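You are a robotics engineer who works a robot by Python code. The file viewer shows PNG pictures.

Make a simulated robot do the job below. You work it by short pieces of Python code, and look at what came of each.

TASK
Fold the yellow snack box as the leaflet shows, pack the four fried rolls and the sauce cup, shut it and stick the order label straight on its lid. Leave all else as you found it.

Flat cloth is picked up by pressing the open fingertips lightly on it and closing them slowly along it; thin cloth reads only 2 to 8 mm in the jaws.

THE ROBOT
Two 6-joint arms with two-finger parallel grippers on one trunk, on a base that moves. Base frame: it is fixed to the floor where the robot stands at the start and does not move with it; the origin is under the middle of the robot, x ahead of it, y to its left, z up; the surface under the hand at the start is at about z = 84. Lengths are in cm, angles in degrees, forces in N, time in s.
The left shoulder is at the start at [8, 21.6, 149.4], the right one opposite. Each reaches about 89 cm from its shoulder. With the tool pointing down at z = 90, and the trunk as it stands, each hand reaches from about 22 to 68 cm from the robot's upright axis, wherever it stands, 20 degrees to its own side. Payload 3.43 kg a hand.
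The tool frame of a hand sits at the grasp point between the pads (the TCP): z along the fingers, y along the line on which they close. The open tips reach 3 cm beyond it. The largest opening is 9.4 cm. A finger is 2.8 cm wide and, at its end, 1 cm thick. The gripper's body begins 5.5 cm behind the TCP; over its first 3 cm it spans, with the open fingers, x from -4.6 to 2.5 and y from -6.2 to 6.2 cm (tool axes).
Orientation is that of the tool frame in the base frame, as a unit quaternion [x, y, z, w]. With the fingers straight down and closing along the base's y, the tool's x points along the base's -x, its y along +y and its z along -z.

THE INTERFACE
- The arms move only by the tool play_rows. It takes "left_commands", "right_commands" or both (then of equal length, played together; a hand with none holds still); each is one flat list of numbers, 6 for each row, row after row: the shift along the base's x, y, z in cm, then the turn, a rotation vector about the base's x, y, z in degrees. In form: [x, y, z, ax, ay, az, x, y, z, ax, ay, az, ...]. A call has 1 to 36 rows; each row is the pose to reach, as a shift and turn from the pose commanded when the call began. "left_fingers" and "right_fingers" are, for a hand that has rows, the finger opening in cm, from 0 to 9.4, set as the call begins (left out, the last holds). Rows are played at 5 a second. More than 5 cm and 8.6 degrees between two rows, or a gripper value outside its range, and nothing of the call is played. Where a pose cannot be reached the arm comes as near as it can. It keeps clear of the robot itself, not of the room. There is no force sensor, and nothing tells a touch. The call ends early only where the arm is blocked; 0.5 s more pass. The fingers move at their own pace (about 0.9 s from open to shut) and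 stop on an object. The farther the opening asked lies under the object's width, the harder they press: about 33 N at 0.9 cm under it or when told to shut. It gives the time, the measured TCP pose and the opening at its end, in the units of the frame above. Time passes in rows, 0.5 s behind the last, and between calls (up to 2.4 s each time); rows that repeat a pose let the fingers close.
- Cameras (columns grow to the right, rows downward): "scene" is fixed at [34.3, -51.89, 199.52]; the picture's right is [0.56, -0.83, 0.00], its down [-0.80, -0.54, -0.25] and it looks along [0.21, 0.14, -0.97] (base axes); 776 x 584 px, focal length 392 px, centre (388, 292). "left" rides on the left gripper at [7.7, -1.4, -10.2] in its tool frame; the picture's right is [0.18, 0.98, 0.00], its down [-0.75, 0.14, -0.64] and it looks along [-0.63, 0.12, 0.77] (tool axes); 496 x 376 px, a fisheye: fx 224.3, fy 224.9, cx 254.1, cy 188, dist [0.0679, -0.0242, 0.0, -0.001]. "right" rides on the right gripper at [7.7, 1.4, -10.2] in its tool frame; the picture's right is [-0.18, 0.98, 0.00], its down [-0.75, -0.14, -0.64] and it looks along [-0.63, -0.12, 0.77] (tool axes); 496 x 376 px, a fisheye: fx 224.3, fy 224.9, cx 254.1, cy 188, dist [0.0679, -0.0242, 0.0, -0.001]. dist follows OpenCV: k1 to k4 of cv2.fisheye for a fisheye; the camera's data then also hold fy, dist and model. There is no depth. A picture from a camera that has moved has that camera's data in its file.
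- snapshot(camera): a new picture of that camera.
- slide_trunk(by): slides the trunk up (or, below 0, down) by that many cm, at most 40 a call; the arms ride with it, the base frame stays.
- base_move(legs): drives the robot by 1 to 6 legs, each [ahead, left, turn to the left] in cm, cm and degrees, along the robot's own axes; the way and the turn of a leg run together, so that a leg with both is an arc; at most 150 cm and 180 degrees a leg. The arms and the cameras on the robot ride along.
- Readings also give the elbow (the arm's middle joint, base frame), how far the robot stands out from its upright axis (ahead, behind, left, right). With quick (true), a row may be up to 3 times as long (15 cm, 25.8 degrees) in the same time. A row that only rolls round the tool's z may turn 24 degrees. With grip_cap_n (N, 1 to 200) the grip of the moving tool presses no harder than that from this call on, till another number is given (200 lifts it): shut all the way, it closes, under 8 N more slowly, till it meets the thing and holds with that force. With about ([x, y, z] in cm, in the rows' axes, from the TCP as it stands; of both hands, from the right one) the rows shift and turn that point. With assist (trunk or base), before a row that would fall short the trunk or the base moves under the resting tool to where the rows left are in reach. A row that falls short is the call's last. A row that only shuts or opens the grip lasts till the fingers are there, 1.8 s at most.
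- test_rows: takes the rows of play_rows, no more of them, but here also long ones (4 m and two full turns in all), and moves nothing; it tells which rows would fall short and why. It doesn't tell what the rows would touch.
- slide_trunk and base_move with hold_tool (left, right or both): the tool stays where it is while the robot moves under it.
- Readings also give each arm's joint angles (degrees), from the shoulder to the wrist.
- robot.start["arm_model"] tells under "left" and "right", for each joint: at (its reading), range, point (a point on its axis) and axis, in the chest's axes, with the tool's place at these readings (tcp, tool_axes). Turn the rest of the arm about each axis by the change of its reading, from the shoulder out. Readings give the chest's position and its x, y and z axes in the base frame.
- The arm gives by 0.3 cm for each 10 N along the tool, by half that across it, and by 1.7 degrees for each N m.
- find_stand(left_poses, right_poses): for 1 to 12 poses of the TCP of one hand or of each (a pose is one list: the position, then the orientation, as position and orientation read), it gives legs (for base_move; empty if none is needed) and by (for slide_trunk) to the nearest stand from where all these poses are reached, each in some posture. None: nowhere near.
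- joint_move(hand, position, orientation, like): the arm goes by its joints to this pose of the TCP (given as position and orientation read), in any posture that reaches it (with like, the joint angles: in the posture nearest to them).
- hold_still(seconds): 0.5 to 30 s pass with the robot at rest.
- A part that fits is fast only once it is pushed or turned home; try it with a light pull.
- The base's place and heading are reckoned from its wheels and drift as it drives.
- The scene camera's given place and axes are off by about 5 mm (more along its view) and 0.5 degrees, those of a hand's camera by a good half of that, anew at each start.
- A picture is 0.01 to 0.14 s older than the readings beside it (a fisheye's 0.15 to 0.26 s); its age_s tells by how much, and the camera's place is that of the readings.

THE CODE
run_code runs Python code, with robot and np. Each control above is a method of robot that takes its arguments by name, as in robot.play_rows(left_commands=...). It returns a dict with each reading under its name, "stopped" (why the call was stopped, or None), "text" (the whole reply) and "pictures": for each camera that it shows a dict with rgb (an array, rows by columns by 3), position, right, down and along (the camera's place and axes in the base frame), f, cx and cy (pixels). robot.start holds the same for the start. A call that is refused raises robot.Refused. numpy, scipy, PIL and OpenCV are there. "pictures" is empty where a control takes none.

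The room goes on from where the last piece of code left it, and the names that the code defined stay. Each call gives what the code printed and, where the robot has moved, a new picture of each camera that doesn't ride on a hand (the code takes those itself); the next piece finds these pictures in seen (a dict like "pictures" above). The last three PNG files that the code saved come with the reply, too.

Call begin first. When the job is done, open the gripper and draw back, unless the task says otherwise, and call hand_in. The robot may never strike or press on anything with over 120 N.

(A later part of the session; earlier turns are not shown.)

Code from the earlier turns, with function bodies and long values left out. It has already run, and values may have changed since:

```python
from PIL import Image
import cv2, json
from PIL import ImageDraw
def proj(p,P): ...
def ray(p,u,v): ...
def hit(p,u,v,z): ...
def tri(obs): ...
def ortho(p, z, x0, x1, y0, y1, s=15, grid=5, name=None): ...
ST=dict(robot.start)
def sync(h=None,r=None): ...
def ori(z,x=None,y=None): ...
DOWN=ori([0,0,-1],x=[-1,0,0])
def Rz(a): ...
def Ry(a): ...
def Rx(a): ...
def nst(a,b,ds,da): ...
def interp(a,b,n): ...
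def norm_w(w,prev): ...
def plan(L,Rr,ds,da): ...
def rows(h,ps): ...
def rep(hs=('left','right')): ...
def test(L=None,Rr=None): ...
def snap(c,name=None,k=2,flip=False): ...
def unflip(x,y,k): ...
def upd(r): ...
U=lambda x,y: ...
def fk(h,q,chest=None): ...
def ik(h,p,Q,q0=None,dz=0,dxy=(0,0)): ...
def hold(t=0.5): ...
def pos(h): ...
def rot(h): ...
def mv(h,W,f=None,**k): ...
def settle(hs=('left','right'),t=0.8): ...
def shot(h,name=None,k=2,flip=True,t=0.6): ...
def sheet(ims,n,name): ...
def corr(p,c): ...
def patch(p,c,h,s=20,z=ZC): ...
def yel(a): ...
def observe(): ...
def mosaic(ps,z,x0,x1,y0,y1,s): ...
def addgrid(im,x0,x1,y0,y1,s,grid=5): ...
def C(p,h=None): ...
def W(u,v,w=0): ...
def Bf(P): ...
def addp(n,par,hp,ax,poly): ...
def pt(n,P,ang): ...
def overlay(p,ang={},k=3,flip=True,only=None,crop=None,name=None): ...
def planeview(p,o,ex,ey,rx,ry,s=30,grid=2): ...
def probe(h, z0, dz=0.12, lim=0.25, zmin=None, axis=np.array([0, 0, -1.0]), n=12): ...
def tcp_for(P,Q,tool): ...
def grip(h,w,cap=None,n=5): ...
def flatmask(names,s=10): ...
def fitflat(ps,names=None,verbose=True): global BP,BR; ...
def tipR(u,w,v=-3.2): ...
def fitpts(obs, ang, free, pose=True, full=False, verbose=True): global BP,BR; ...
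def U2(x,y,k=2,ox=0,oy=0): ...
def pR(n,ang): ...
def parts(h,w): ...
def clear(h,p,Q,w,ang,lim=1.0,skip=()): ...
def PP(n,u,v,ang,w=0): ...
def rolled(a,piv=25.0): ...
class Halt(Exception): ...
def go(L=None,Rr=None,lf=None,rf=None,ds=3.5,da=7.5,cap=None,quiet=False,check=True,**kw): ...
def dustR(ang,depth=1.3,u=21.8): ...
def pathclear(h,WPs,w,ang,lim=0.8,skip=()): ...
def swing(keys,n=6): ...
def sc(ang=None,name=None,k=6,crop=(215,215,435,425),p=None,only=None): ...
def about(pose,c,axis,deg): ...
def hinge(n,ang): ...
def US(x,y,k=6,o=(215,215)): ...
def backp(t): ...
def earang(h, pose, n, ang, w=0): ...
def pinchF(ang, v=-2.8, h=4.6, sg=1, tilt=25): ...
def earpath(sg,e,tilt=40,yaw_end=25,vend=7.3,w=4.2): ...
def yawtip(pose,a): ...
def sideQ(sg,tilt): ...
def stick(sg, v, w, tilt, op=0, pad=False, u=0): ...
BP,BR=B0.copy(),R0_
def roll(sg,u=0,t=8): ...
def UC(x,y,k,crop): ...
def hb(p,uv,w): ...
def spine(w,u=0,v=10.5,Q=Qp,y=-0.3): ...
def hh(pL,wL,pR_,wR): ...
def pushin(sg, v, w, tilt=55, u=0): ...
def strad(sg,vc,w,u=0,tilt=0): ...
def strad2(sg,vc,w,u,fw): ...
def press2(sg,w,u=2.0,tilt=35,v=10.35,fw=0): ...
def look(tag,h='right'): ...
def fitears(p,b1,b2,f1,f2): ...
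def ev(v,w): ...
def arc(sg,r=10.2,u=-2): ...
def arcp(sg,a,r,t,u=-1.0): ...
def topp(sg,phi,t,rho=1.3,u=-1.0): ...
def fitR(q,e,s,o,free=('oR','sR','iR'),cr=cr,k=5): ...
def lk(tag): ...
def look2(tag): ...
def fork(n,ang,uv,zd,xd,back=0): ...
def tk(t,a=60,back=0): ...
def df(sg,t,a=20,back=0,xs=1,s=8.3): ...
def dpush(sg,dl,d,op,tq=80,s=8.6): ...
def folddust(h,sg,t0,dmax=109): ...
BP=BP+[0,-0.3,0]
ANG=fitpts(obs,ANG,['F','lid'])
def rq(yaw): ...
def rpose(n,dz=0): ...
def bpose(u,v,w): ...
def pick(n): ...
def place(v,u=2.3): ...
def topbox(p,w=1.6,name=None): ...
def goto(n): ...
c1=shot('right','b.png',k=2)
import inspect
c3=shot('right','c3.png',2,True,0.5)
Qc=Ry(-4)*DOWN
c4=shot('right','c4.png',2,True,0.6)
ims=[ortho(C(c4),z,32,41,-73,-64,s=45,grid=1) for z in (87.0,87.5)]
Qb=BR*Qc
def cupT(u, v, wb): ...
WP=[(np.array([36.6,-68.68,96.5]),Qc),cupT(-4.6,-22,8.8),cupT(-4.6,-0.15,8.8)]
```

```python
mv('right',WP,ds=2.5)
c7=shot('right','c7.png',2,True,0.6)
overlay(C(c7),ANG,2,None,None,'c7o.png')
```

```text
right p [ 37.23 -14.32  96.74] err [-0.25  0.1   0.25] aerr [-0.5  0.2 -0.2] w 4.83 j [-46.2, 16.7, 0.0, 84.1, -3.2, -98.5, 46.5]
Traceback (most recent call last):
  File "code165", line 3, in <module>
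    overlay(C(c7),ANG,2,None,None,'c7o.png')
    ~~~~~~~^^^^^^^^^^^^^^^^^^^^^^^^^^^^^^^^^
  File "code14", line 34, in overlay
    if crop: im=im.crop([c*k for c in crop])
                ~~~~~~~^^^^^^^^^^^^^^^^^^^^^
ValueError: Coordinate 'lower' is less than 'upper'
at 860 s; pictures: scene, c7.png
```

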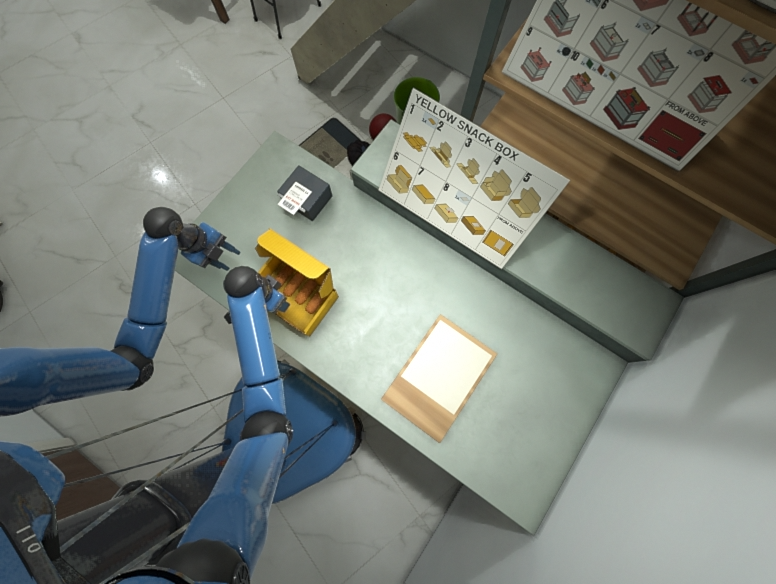

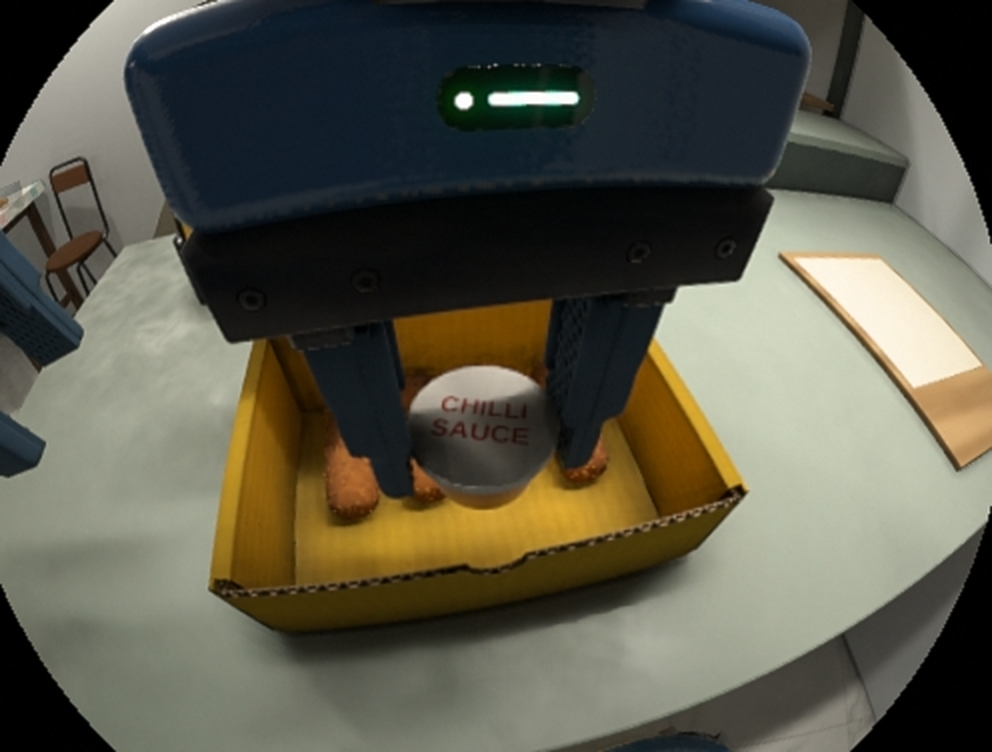

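```python
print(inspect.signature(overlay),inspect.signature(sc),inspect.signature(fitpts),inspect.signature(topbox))
mv('right',[cupT(-3.75,-0.2,8.0),cupT(-3.75,-0.2,3.6)],ds=1.5)
c8=shot('right',None,2,True,0.6)
overlay(C(c8),ANG,k=2,name='c8o.png')
```

```text
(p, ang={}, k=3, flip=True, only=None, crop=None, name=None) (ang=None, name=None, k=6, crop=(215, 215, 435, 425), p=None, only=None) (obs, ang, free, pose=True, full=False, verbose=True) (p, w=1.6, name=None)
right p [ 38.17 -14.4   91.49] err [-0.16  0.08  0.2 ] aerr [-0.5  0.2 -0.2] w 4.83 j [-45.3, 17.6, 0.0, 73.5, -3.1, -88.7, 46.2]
at 862 s; pictures: scene, c8o.png
```

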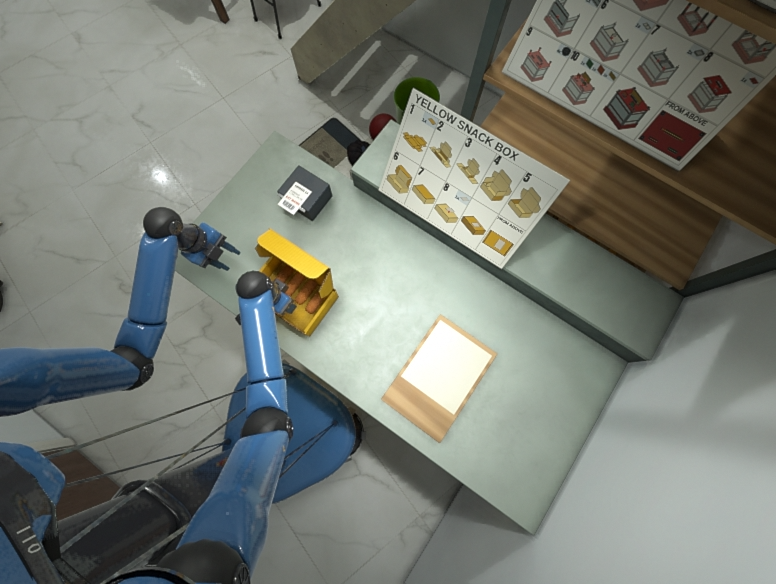

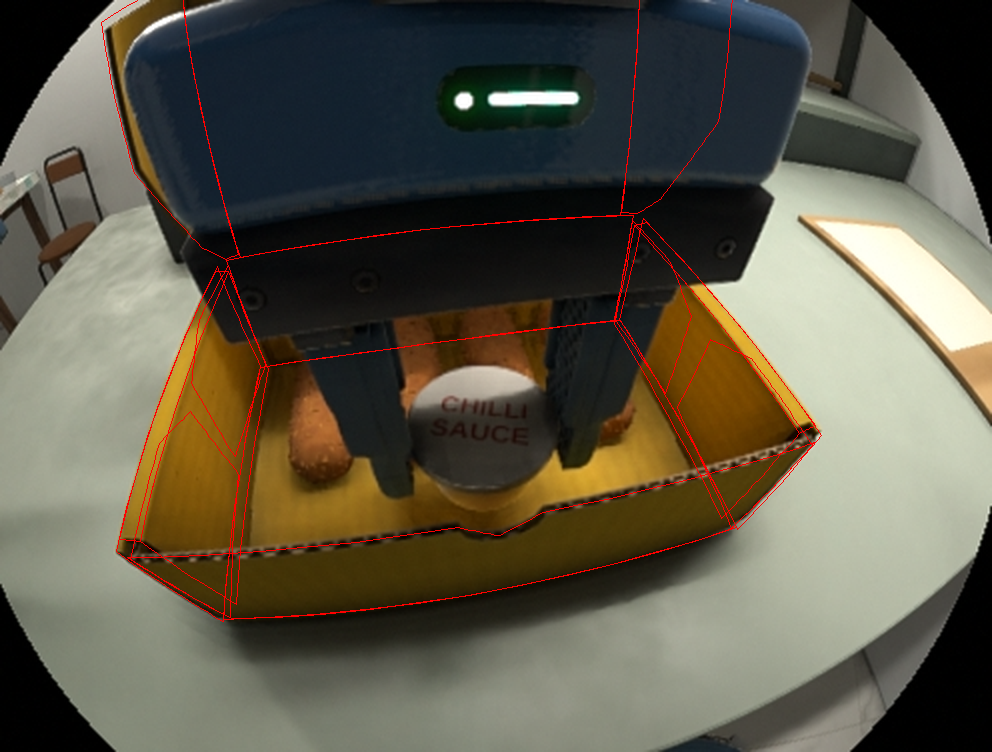

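```python
mv('right',[cupT(-3.75,-0.25,1.2)],ds=0.8)
c9=shot('right',None,2,True,0.5)
mv('right',[cupT(-3.75,-0.25,0.05)],ds=0.4)
c10=shot('right',None,2,True,0.5)
def cropim(p,box,k=3,name=None):
    im=Image.fromarray(C(p)['rgb'][::-1,::-1].copy()).crop(box);im=im.resize((im.width*k,im.height*k),Image.BICUBIC)
    if name: im.save(name)
    return im
sheet([cropim(c9,(120,130,360,290)),cropim(c10,(120,130,360,290))],1,'cupd.png')
```

```text
right p [ 38.07 -14.62  89.02] err [-0.26 -0.09  0.13] aerr [-0.4  0.2 -0.2] w 4.83 j [-45.2, 18.1, 0.0, 68.3, -3.1, -83.9, 46.3]
right p [ 38.17 -14.5   88.12] err [-0.16  0.03  0.38] aerr [-0.4  0.1 -0.2] w 4.84 j [-45.1, 18.5, 0.0, 66.1, -3.2, -82.1, 46.4]
at 865 s; pictures: scene, cupd.png
```

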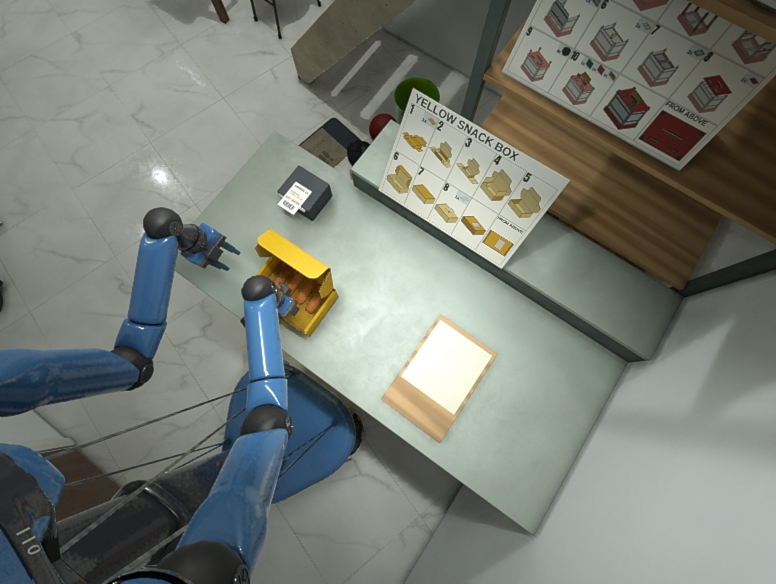

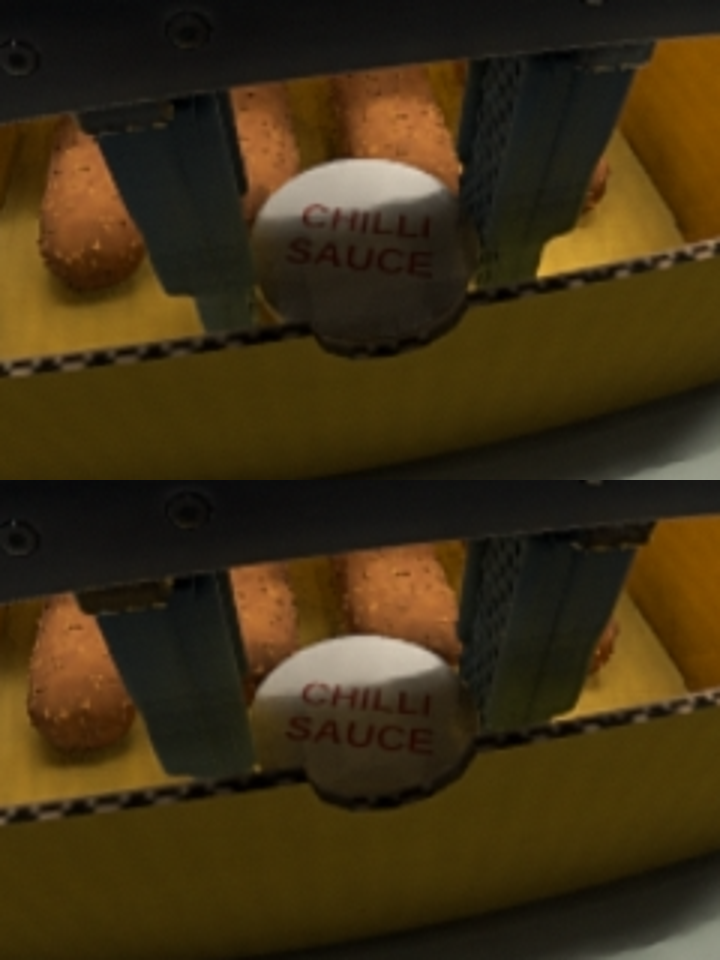

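```python
mv('right',[cupT(-3.75,-0.25,0.2)],ds=0.4)
grip('right',5.9,None,5)
c11=shot('right',None,2,True,0.5)
mv('right',[cupT(-3.9,-0.25,3.5)],ds=1.0)
mv('right',[cupT(-4.3,-0.25,8.8)],ds=2.0)
c12=shot('right',None,2,True,0.6)
sheet([cropim(c11,(120,130,360,290)),cropim(c12,(120,160,360,320))],1,'cupd.png')
```

```text
right p [ 38.19 -14.49  88.1 ] err [-0.14  0.04  0.21] aerr [-0.4  0.1 -0.2] w 4.84 j [-45.1, 18.5, 0.0, 66.1, -3.2, -82.1, 46.4]
right width 5.94 t 867.2 
right p [ 38.03 -14.61  91.11] err [-0.15 -0.08 -0.08] aerr [-0.4  0.1 -0.2] w 5.94 j [-45.3, 17.3, 0.0, 73.5, -3.2, -88.4, 46.2]
right p [ 37.62 -14.51  96.64] err [-0.16  0.02  0.15] aerr [-0.4  0.1 -0.2] w 5.94 j [-45.7, 16.7, 0.0, 84.1, -3.2, -98.3, 46.0]
at 870 s; pictures: scene, cupd.png
```

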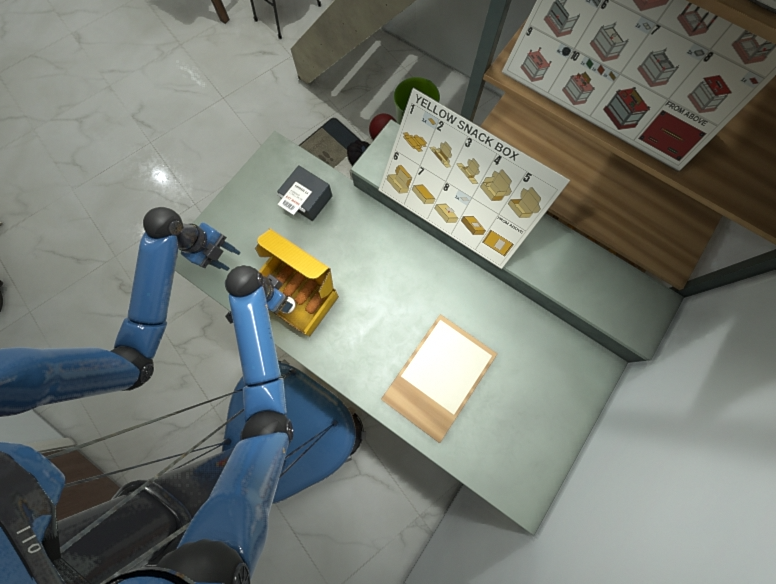

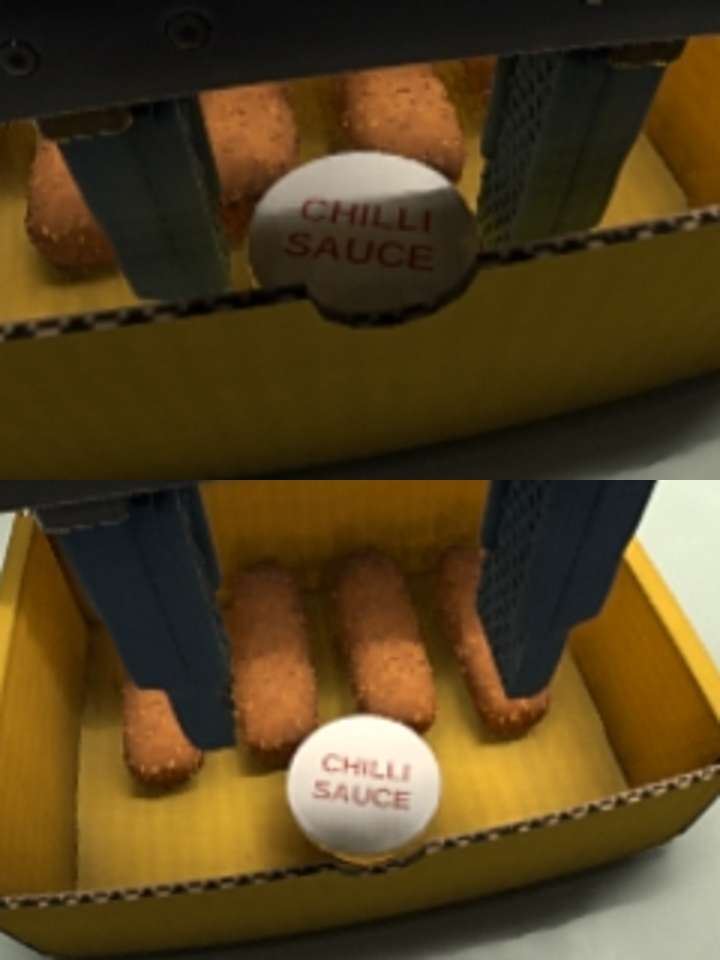

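```python
mv('right',[cupT(-4.3,-7,9.2)],f=9.0,ds=2.5)
c13=shot('right','c13.png',2,True,0.6)
def boxo(p,w,u0=-9,u1=9,v0=-12,v1=12,s=40,name=None):
    H=int((u1-u0)*s);Wd=int((v1-v0)*s)
    U,V=np.meshgrid(u1-np.arange(H)/s,v1-np.arange(Wd)/s,indexing='ij')
    P=BP+BR.apply(np.stack([U,V,np.full_like(U,w)],-1).reshape(-1,3)).reshape(H,Wd,3)
    uv=proj(p,P).astype(np.float32)
    im=Image.fromarray(cv2.remap(p['rgb'],uv[...,0],uv[...,1],cv2.INTER_CUBIC));d=ImageDraw.Draw(im)
    for u in range(int(np.ceil(u0)),int(u1)+1):
        d.text((2,(u1-u)*s-5),'%d'%u,fill=(255,0,0))
        for v in range(int(np.ceil(v0)),int(v1)+1):
            cx,cy=(v1-v)*s,(u1-u)*s;d.line([cx-2,cy,cx+2,cy],fill=(0,0,255));d.line([cx,cy-2,cx,cy+2],fill=(0,0,255))
    for v in range(int(np.ceil(v0)),int(v1)+1): d.text(((v1-v)*s-6,2),'%d'%v,fill=(255,0,0))
    if name: im.save(name)
    return im
sheet([boxo(C(p),w,-8,1,-5,5) for w in (2.3,2.8) for p in (c12,c13)],2,'cupo.png')
```

```text
right p [ 37.48 -21.18  97.22] err [-0.23  0.1   0.33] aerr [-0.1 -0.  -0.1] w 9.02 j [-39.2, 9.2, 0.0, 95.0, -2.7, -101.2, 39.5]
at 872 s; pictures: scene, c13.png, cupo.png
```

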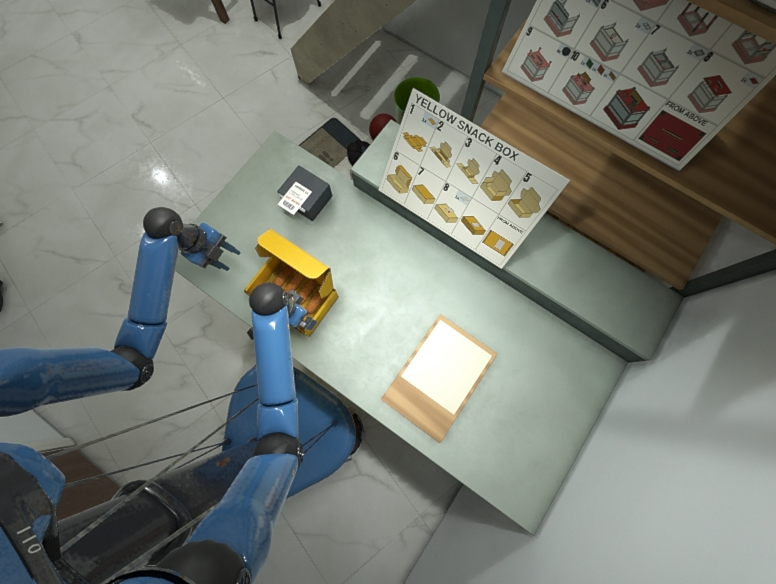

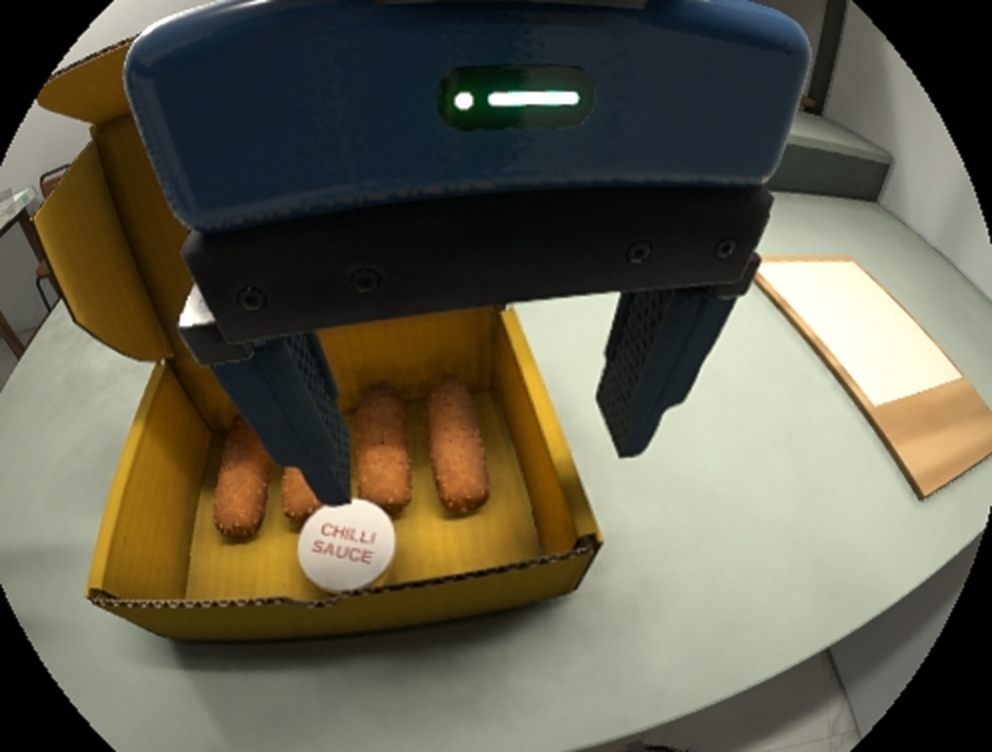

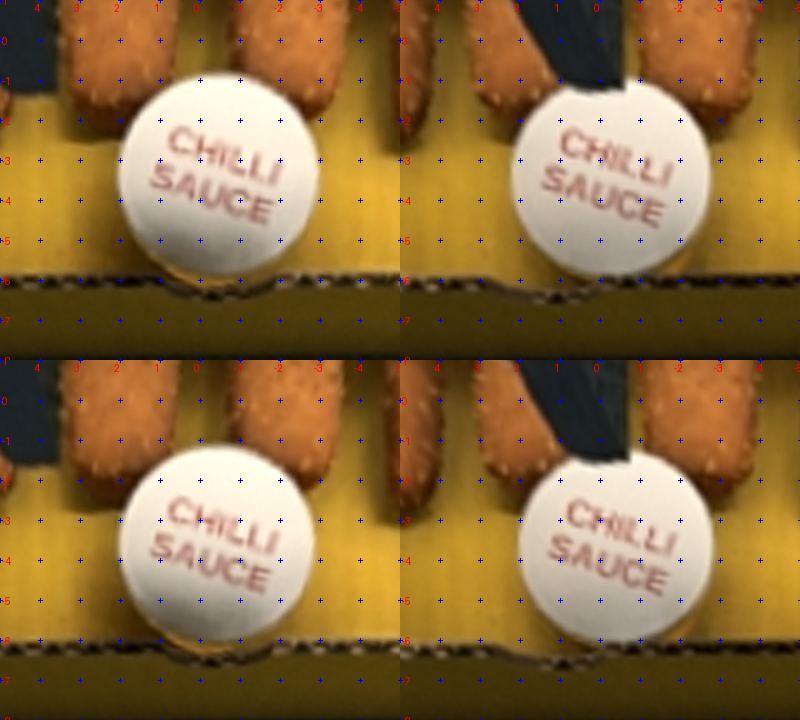

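```python
def LA(lam,tau=None,B=None,**k):
    a=dict(ANG);a.update(k)
    if B is not None: a['B']=B
    a['lid']=lam+90-a['B']
    if tau is not None: a['tuck']=tau
    return a
def Qv(t): 
    t=np.radians(t);return BR*ori([np.sin(t),0,-np.cos(t)],x=[0,-1,0])
OUT=-0.4
def hook(lam,s,t=25,g=9.4,v=-3.5,off=0):
    a=LA(lam);Q=Qv(t)
    if lam<t: # ridge on the pad, s from the tip
        return (tcp_for(PP('lid',28.1,v,a,w=OUT-off),Q,[0,-g/2,3.0-s]),Q)
    return (tcp_for(PP('lid',28.1-s,v,a,w=OUT-off),Q,[0,-g/2,3.0]),Q)
def holdL(w,u=-4.0,tilt=32,v=11.05,fw=0,xc=-0.7):
    t=np.radians(tilt);z=BR.apply([np.sin(np.radians(fw)),-np.sin(t),-np.cos(t)]);Q=ori(z,x=BR.apply([0,1,0]))
    return (tcp_for(W(u,v,w),Q,[xc,0,3.0]),Q)
HL=holdL(7.0)
print(test([holdL(10),HL],None)['text'])
for lam,s in((-6,2),(10,2.2),(25,2.5),(40,2.7),(55,3),(70,3),(80,3)):
    P=hook(lam,s);a=LA(lam,dL=84 if lam<30 else 88,dR=83 if lam<30 else 88)
    print(lam,P[0].round(1),clear('right',*P,9.4,a,1.0),'| L',clear('left',*HL,2.5,a,0.8),hh(HL,2.5,P,9.4))
WR=[cupT(-4.3,-22,9.2),(W(-2,-24,16),Qv(25)),hook(-6,2,v=-20,off=1.0),hook(-6,2,off=1.0)]+[hook(l,s) for l,s in((-6,2),(10,2.2),(25,2.5),(40,2.7),(55,3),(70,3),(80,3))]
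print(test(None,WR)['text'])
pathclear('right',WR[:4],9.4,ANG,1.5)
```

```text
every row is in reach
every row is in reach
-6 [ 46.6 -17.9 103.8] ['tip-/lid 0.3', 'fin-/lid 0.7', 'tip-/tuck 0.3', 'fin-/tuck 0.6', 'body/tuck 0.8', 'lump/tuck 0.9'] | L ['tip+/eFL 0.6', 'tip-/eFL 0.5', 'tip+/oL 0.0', 'tip-/oL 0.0', 'tip+/sL 0.0', 'tip-/sL 0.0', 'tip+/iL 0.5', 'tip-/iL 0.5'] (np.float64(13.9), 'lump/lump')
10 [ 42.8 -17.8 103.6] ['tip-/lid 0.3', 'fin-/lid 0.6', 'tip-/tuck 0.3', 'fin-/tuck 0.6'] | L ['tip+/eFL 0.6', 'tip-/eFL 0.5', 'tip+/oL 0.0', 'tip-/oL 0.0', 'tip+/sL 0.0', 'tip-/sL 0.0', 'tip+/iL 0.5', 'tip-/iL 0.5'] (np.float64(13.4), 'lump/lump')
25 [ 39.4 -17.8 102.4] ['tip-/lid 0.3', 'fin-/lid 0.5', 'tip-/tuck 0.3', 'fin-/tuck 0.5'] | L ['tip+/eFL 0.6', 'tip-/eFL 0.5', 'tip+/oL 0.0', 'tip-/oL 0.0', 'tip+/sL 0.0', 'tip-/sL 0.0', 'tip+/iL 0.5', 'tip-/iL 0.5'] (np.float64(12.7), 'lump/lump')
40 [ 36.9 -17.8 100.7] ['tip-/lid 0.3', 'tip-/tuck 1.0'] | L ['tip+/eFL 0.6', 'tip-/eFL 0.5', 'tip+/oL 0.0', 'tip-/oL 0.0', 'tip+/sL 0.0', 'tip-/sL 0.0', 'tip+/iL 0.5', 'tip-/iL 0.5'] (np.float64(12.3), 'lump/lump')
55 [ 35.1 -17.8  98.4] ['tip-/lid 0.3'] | L ['tip+/eFL 0.6', 'tip-/eFL 0.5', 'tip+/oL 0.0', 'tip-/oL 0.0', 'tip+/sL 0.0', 'tip-/sL 0.0', 'tip+/iL 0.5', 'tip-/iL 0.5', 'tip+/dL 0.4'] (np.float64(11.8), 'lump/lump')
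70 [ 33.7 -17.7  95.9] ['tip-/lid 0.3'] | L ['tip+/eFL 0.6', 'tip-/eFL 0.5', 'tip+/oL 0.0', 'tip-/oL 0.0', 'tip+/sL 0.0', 'tip-/sL 0.0', 'tip+/iL 0.5', 'tip-/iL 0.5', 'tip+/dL 0.5', 'tip-/dL 0.4'] (np.float64(11.6), 'lump/lump')
80 [ 33.1 -17.7  94.1] ['tip-/lid 0.3'] | L ['tip+/eFL 0.6', 'tip-/eFL 0.5', 'tip+/oL 0.0', 'tip-/oL 0.0', 'tip+/sL 0.0', 'tip-/sL 0.0', 'tip+/iL 0.5', 'tip-/iL 0.5', 'tip+/dL 0.5', 'tip-/dL 0.5'] (np.float64(11.7), 'lump/lump')
every row is in reach
every row is in reach
right clear: {'lump/tuck': (0.4, '56/65'), 'tip+/dR': (-0.1, '57/65'), 'tip-/lid': (1.1, '57/65'), 'fin-/lid': (1.1, '57/65'), 'body/tuck': (0.3, '58/65'), 'fin+/dR': (1.2, '57/65'), 'tip-/tuck': (1.1, '58/65'), 'fin-/tuck': (1.1, '58/65'), 'tip-/dR': (1.3, '57/65'), 'fin-/dR': (1.4, '57/65')}
at 872 s; pictures: scene
```

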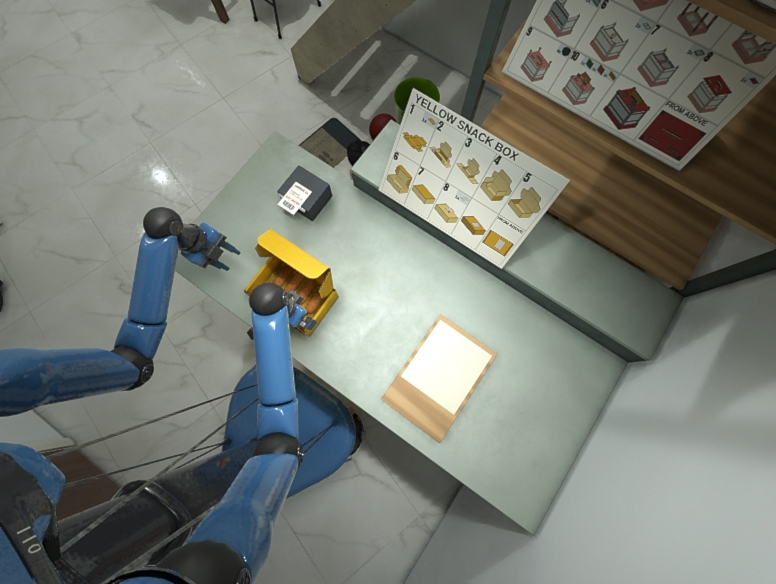

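```python
def back(P,d): return (P[0]-P[1].apply([0,0,d]),P[1])
for t in (25,30):
    WR=[cupT(-4.3,-22,9.2),(W(-2,-24,18),Qv(t)),back(hook(-6,1.6,t,v=-20,off=0.6),5.5),back(hook(-6,1.6,t,off=0.6),5.5),hook(-6,1.6,t,off=0.6)]
    print(t,WR[-2][0],test(None,WR)['text'])
    pathclear('right',WR,9.4,ANG,1.5)
```

```text
every row is in reach
25 [ 44.7128626  -17.85217105 109.12896727] every row is in reach
right clear: {'tip-/lid': (0.7, '69/71'), 'tip-/tuck': (0.7, '69/71'), 'fin-/lid': (1.1, '71/71'), 'fin-/tuck': (1.1, '71/71'), 'body/tuck': (0.9, '71/71'), 'lump/tuck': (1.0, '71/71')}
every row is in reach
30 [ 44.36827412 -17.84861787 108.48732465] every row is in reach
right clear: {'tip-/tuck': (0.7, '69/71'), 'tip-/lid': (0.7, '69/71'), 'fin-/tuck': (1.0, '71/71'), 'body/tuck': (0.6, '71/71'), 'fin-/lid': (1.0, '71/71'), 'lump/tuck': (0.7, '71/71')}
at 872 s; pictures: scene
```

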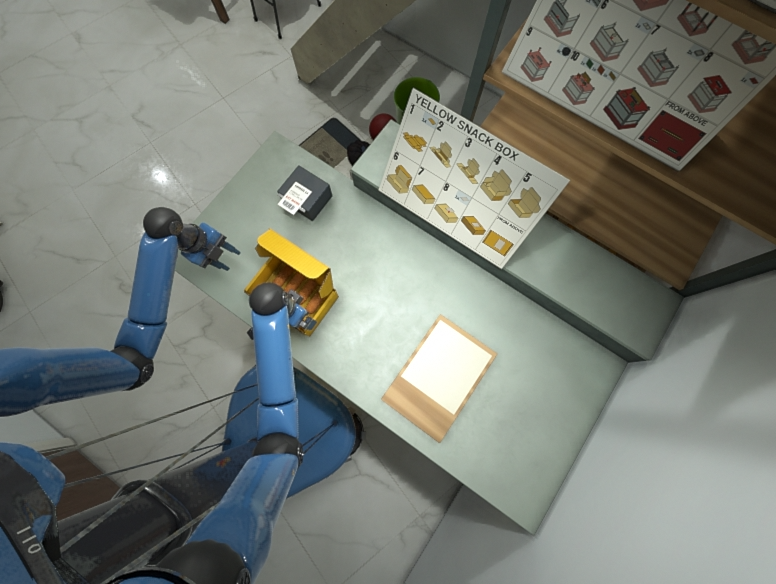

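```python
t=25
WR=[cupT(-4.3,-22,9.2),(W(-2,-24,18),Qv(t)),back(hook(-6,1.6,t,v=-20,off=0.6),5.5)]
mv('right',WR,f=9.4,cap=200)
pathclear('left',[holdL(9.0)],2.5,ANG,1.0)
mv('left',[holdL(9.0)],f=2.5)
pl=shot('left',None);pr=shot('right',None,t=0)
overlay(C(pl),ANG,k=2,name='l1.png');overlay(C(pr),ANG,k=2,name='r1.png')
```

```text
right p [ 44.38 -34.37 109.31] err [-0.16 -0.02  0.18] aerr [-0.2 -0.2 -0.4] w 9.39 j [-22.5, 3.7, 0.0, 121.6, -10.1, -101.8, -70.6]
left clear: {}
left p [38.13 -1.25 95.26] err [ 0.16 -0.2  -0.02] aerr [-0.1  0.4  0.4] w 2.56 j [22.2, 1.6, 0.0, 95.5, 31.1, -108.0, -105.4]
at 878 s; pictures: scene, l1.png, r1.png
```

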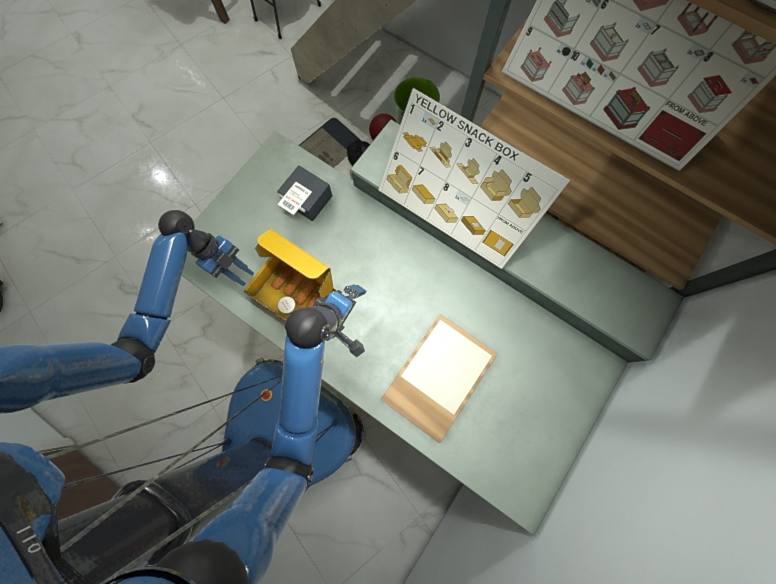

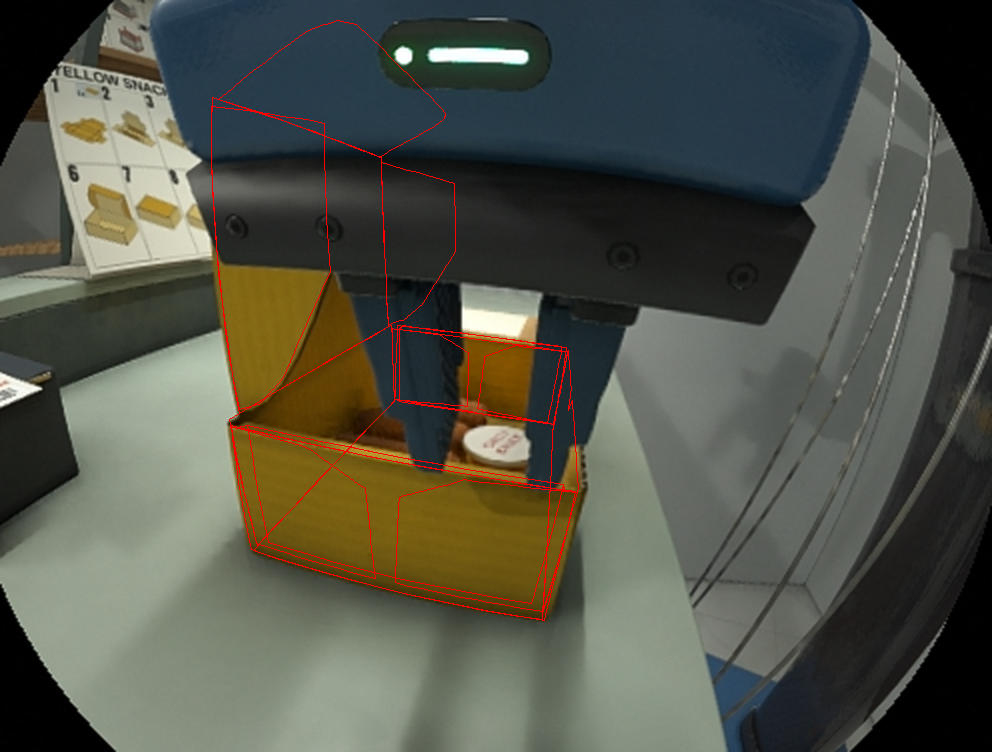

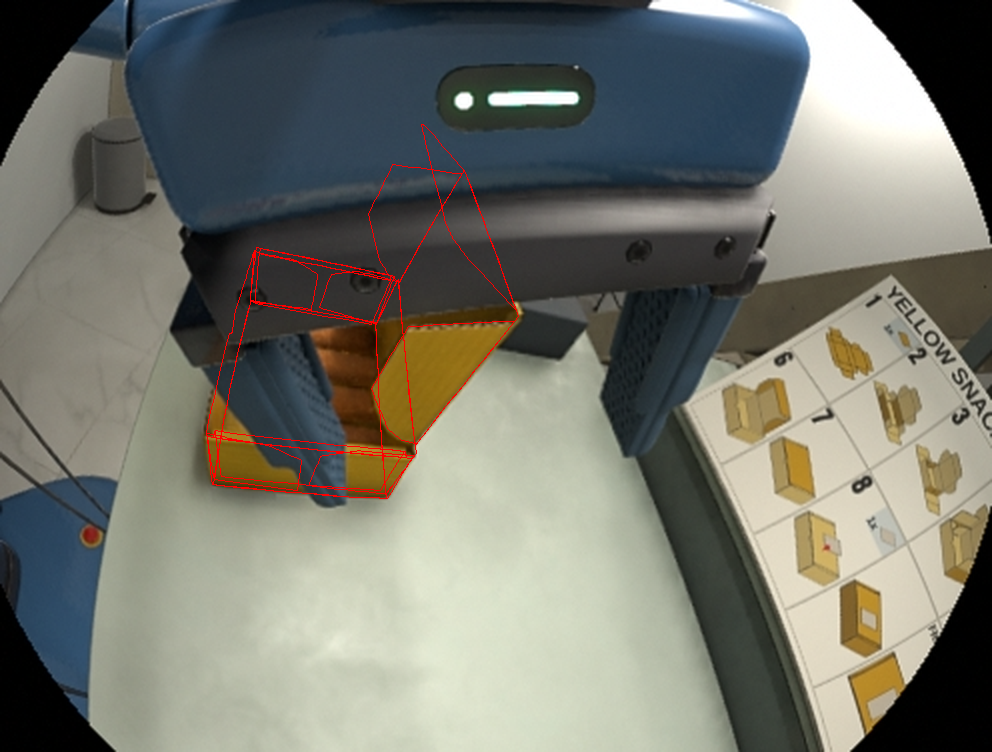

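```python
print(clear('left',*holdL(9.0,-1.7),7.5,ANG,1.2), clear('left',*holdL(7.0,-1.7),7.5,ANG,0.9))
mv('left',[holdL(9.0,-1.7,v=11.25)],f=7.5)
mv('left',[holdL(7.6,-1.7,v=11.25)],ds=0.8)
print(Bf(pos('left')+rot('left').apply([-0.7,0,3])))
probe('left',0,0.15,0.3,n=10)
print(Bf(pos('left')+rot('left').apply([-0.7,0,3])))
pl=shot('left',None)
overlay(C(pl),ANG,k=2,name='l1.png');sc(ANG,'s1.png',crop=(195,195,415,405),only=['base'])
```

```text
[] ['tip-/F 0.9', 'tip-/eFL 0.5', 'tip+/eBL 0.4', 'tip+/oL 0.0', 'tip-/oL 0.0', 'tip+/sL 0.0', 'tip-/sL 0.0', 'tip+/iL 0.5', 'tip-/iL 0.5']
left p [40.23 -1.05 95.3 ] err [-0.04 -0.18  0.02] aerr [-0.1  0.   0.3] w 7.52 j [21.0, 5.0, 0.0, 91.5, 31.1, -107.0, -104.8]
left p [40.18 -0.74 93.99] err [-0.09  0.13  0.11] aerr [-0.2  0.2  0.3] w 7.52 j [21.3, 5.1, 0.0, 88.9, 30.7, -105.0, -106.4]
[-1.78963795 11.37426554  7.71372039]
  cmd [40.27 -0.87 93.73] at [40.4  -0.83 93.74] lag -0.1
  cmd [40.27 -0.87 93.58] at [40.31 -0.89 93.58] lag -0.11
  cmd [40.27 -0.87 93.43] at [40.41 -0.9  93.49] lag -0.05
  cmd [40.27 -0.87 93.28] at [40.38 -0.98 93.37] lag -0.02
  cmd [40.27 -0.87 93.13] at [40.38 -0.94 93.17] lag -0.07
  cmd [40.27 -0.87 92.98] at [40.36 -0.91 93.07] lag -0.02
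  cmd [40.27 -0.87 92.83] at [40.38 -0.9  93.02] lag 0.08
  cmd [40.27 -0.87 92.68] at [40.42 -0.65 92.89] lag 0.1
  cmd [40.27 -0.87 92.53] at [40.42 -0.63 92.86] lag 0.22
  cmd [40.27 -0.87 92.38] at [40.42 -0.63 92.85] lag 0.36
[-1.53384397 11.47720185  6.58347532]
at 886 s; pictures: scene, l1.png, s1.png
```

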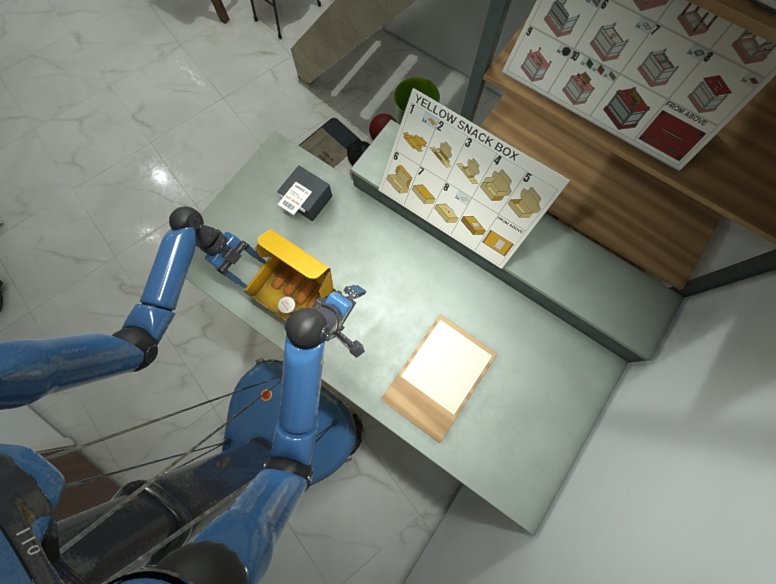

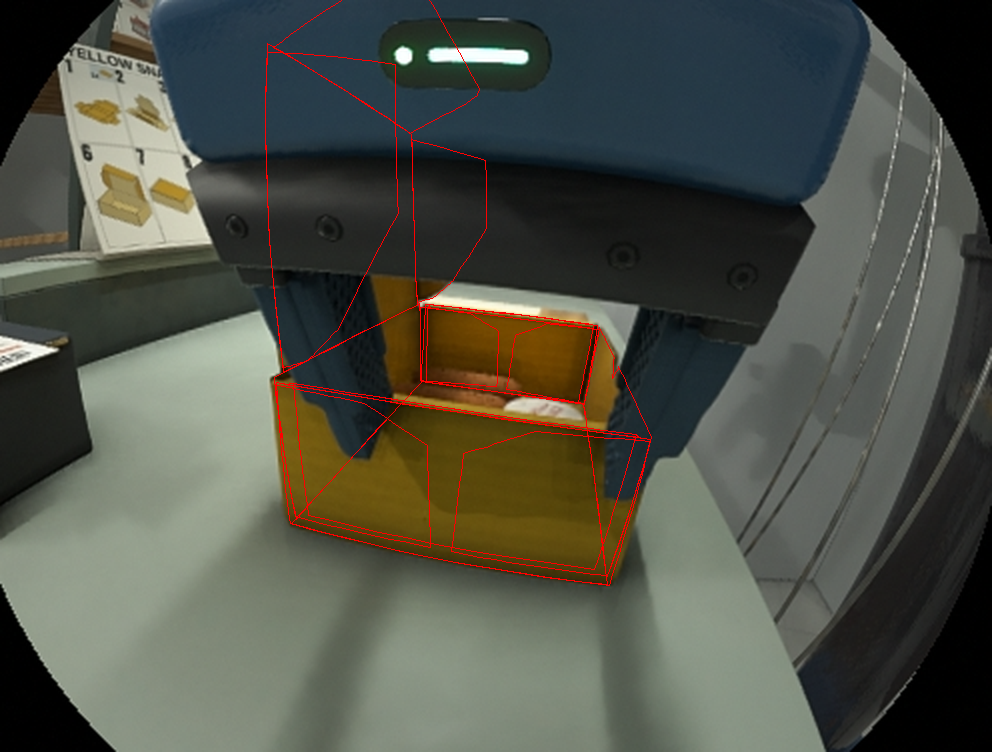

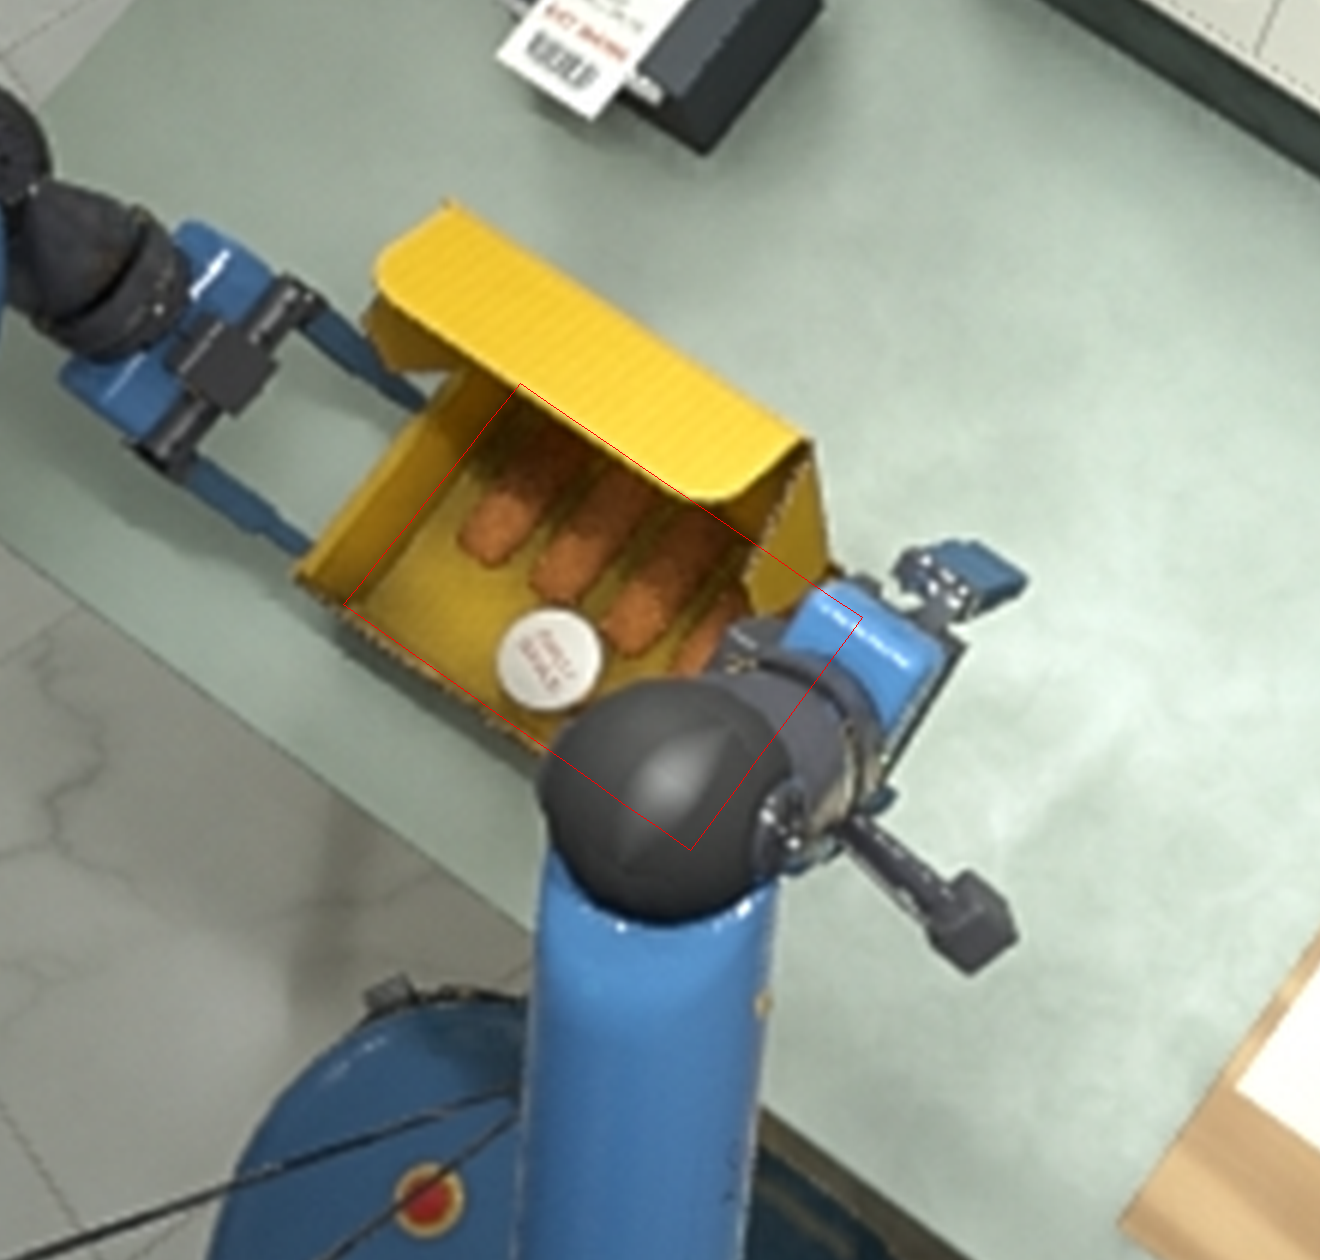

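```python
mv('left',[holdL(7.9,-1.9,v=11.3),holdL(7.9,-1.9,v=10.7)],ds=0.8)
mv('left',[holdL(7.3,-1.9,v=10.7)],ds=0.4)
print(Bf(pos('left')+rot('left').apply([-0.7,0,3])))
probe('left',0,0.15,0.3,n=10)
print(Bf(pos('left')+rot('left').apply([-0.7,0,3])))
pl=shot('left',None)
overlay(C(pl),ANG,k=2,name='l1.png');sc(ANG,'s1.png',k=8,crop=(215,225,345,345),only=['base'])
```

```text
left p [40.23 -1.45 94.12] err [ 0.17 -0.03 -0.06] aerr [-0.2  0.2  0.3] w 7.52 j [20.5, 4.5, 0.0, 90.3, 30.9, -105.2, -105.2]
left p [40.14 -1.47 93.64] err [ 0.08 -0.05  0.06] aerr [-0.1  0.2  0.4] w 7.52 j [20.4, 4.6, 0.0, 89.1, 30.8, -104.3, -105.7]
[-1.81408887 10.64687683  7.3607251 ]
  cmd [40.06 -1.42 93.43] at [40.22 -1.5  93.6 ] lag 0.11
  cmd [40.06 -1.42 93.28] at [40.25 -1.32 93.15] lag -0.19
  cmd [40.06 -1.42 93.13] at [40.23 -1.32 93.13] lag -0.06
  cmd [40.06 -1.42 92.98] at [40.23 -1.31 93.11] lag 0.07
  cmd [40.06 -1.42 92.83] at [40.24 -1.3  93.1 ] lag 0.21
  cmd [40.06 -1.42 92.68] at [40.23 -1.3  93.1 ] lag 0.36
[-1.72451969 10.80522411  6.83348092]
at 891 s; pictures: scene, l1.png, s1.png
```

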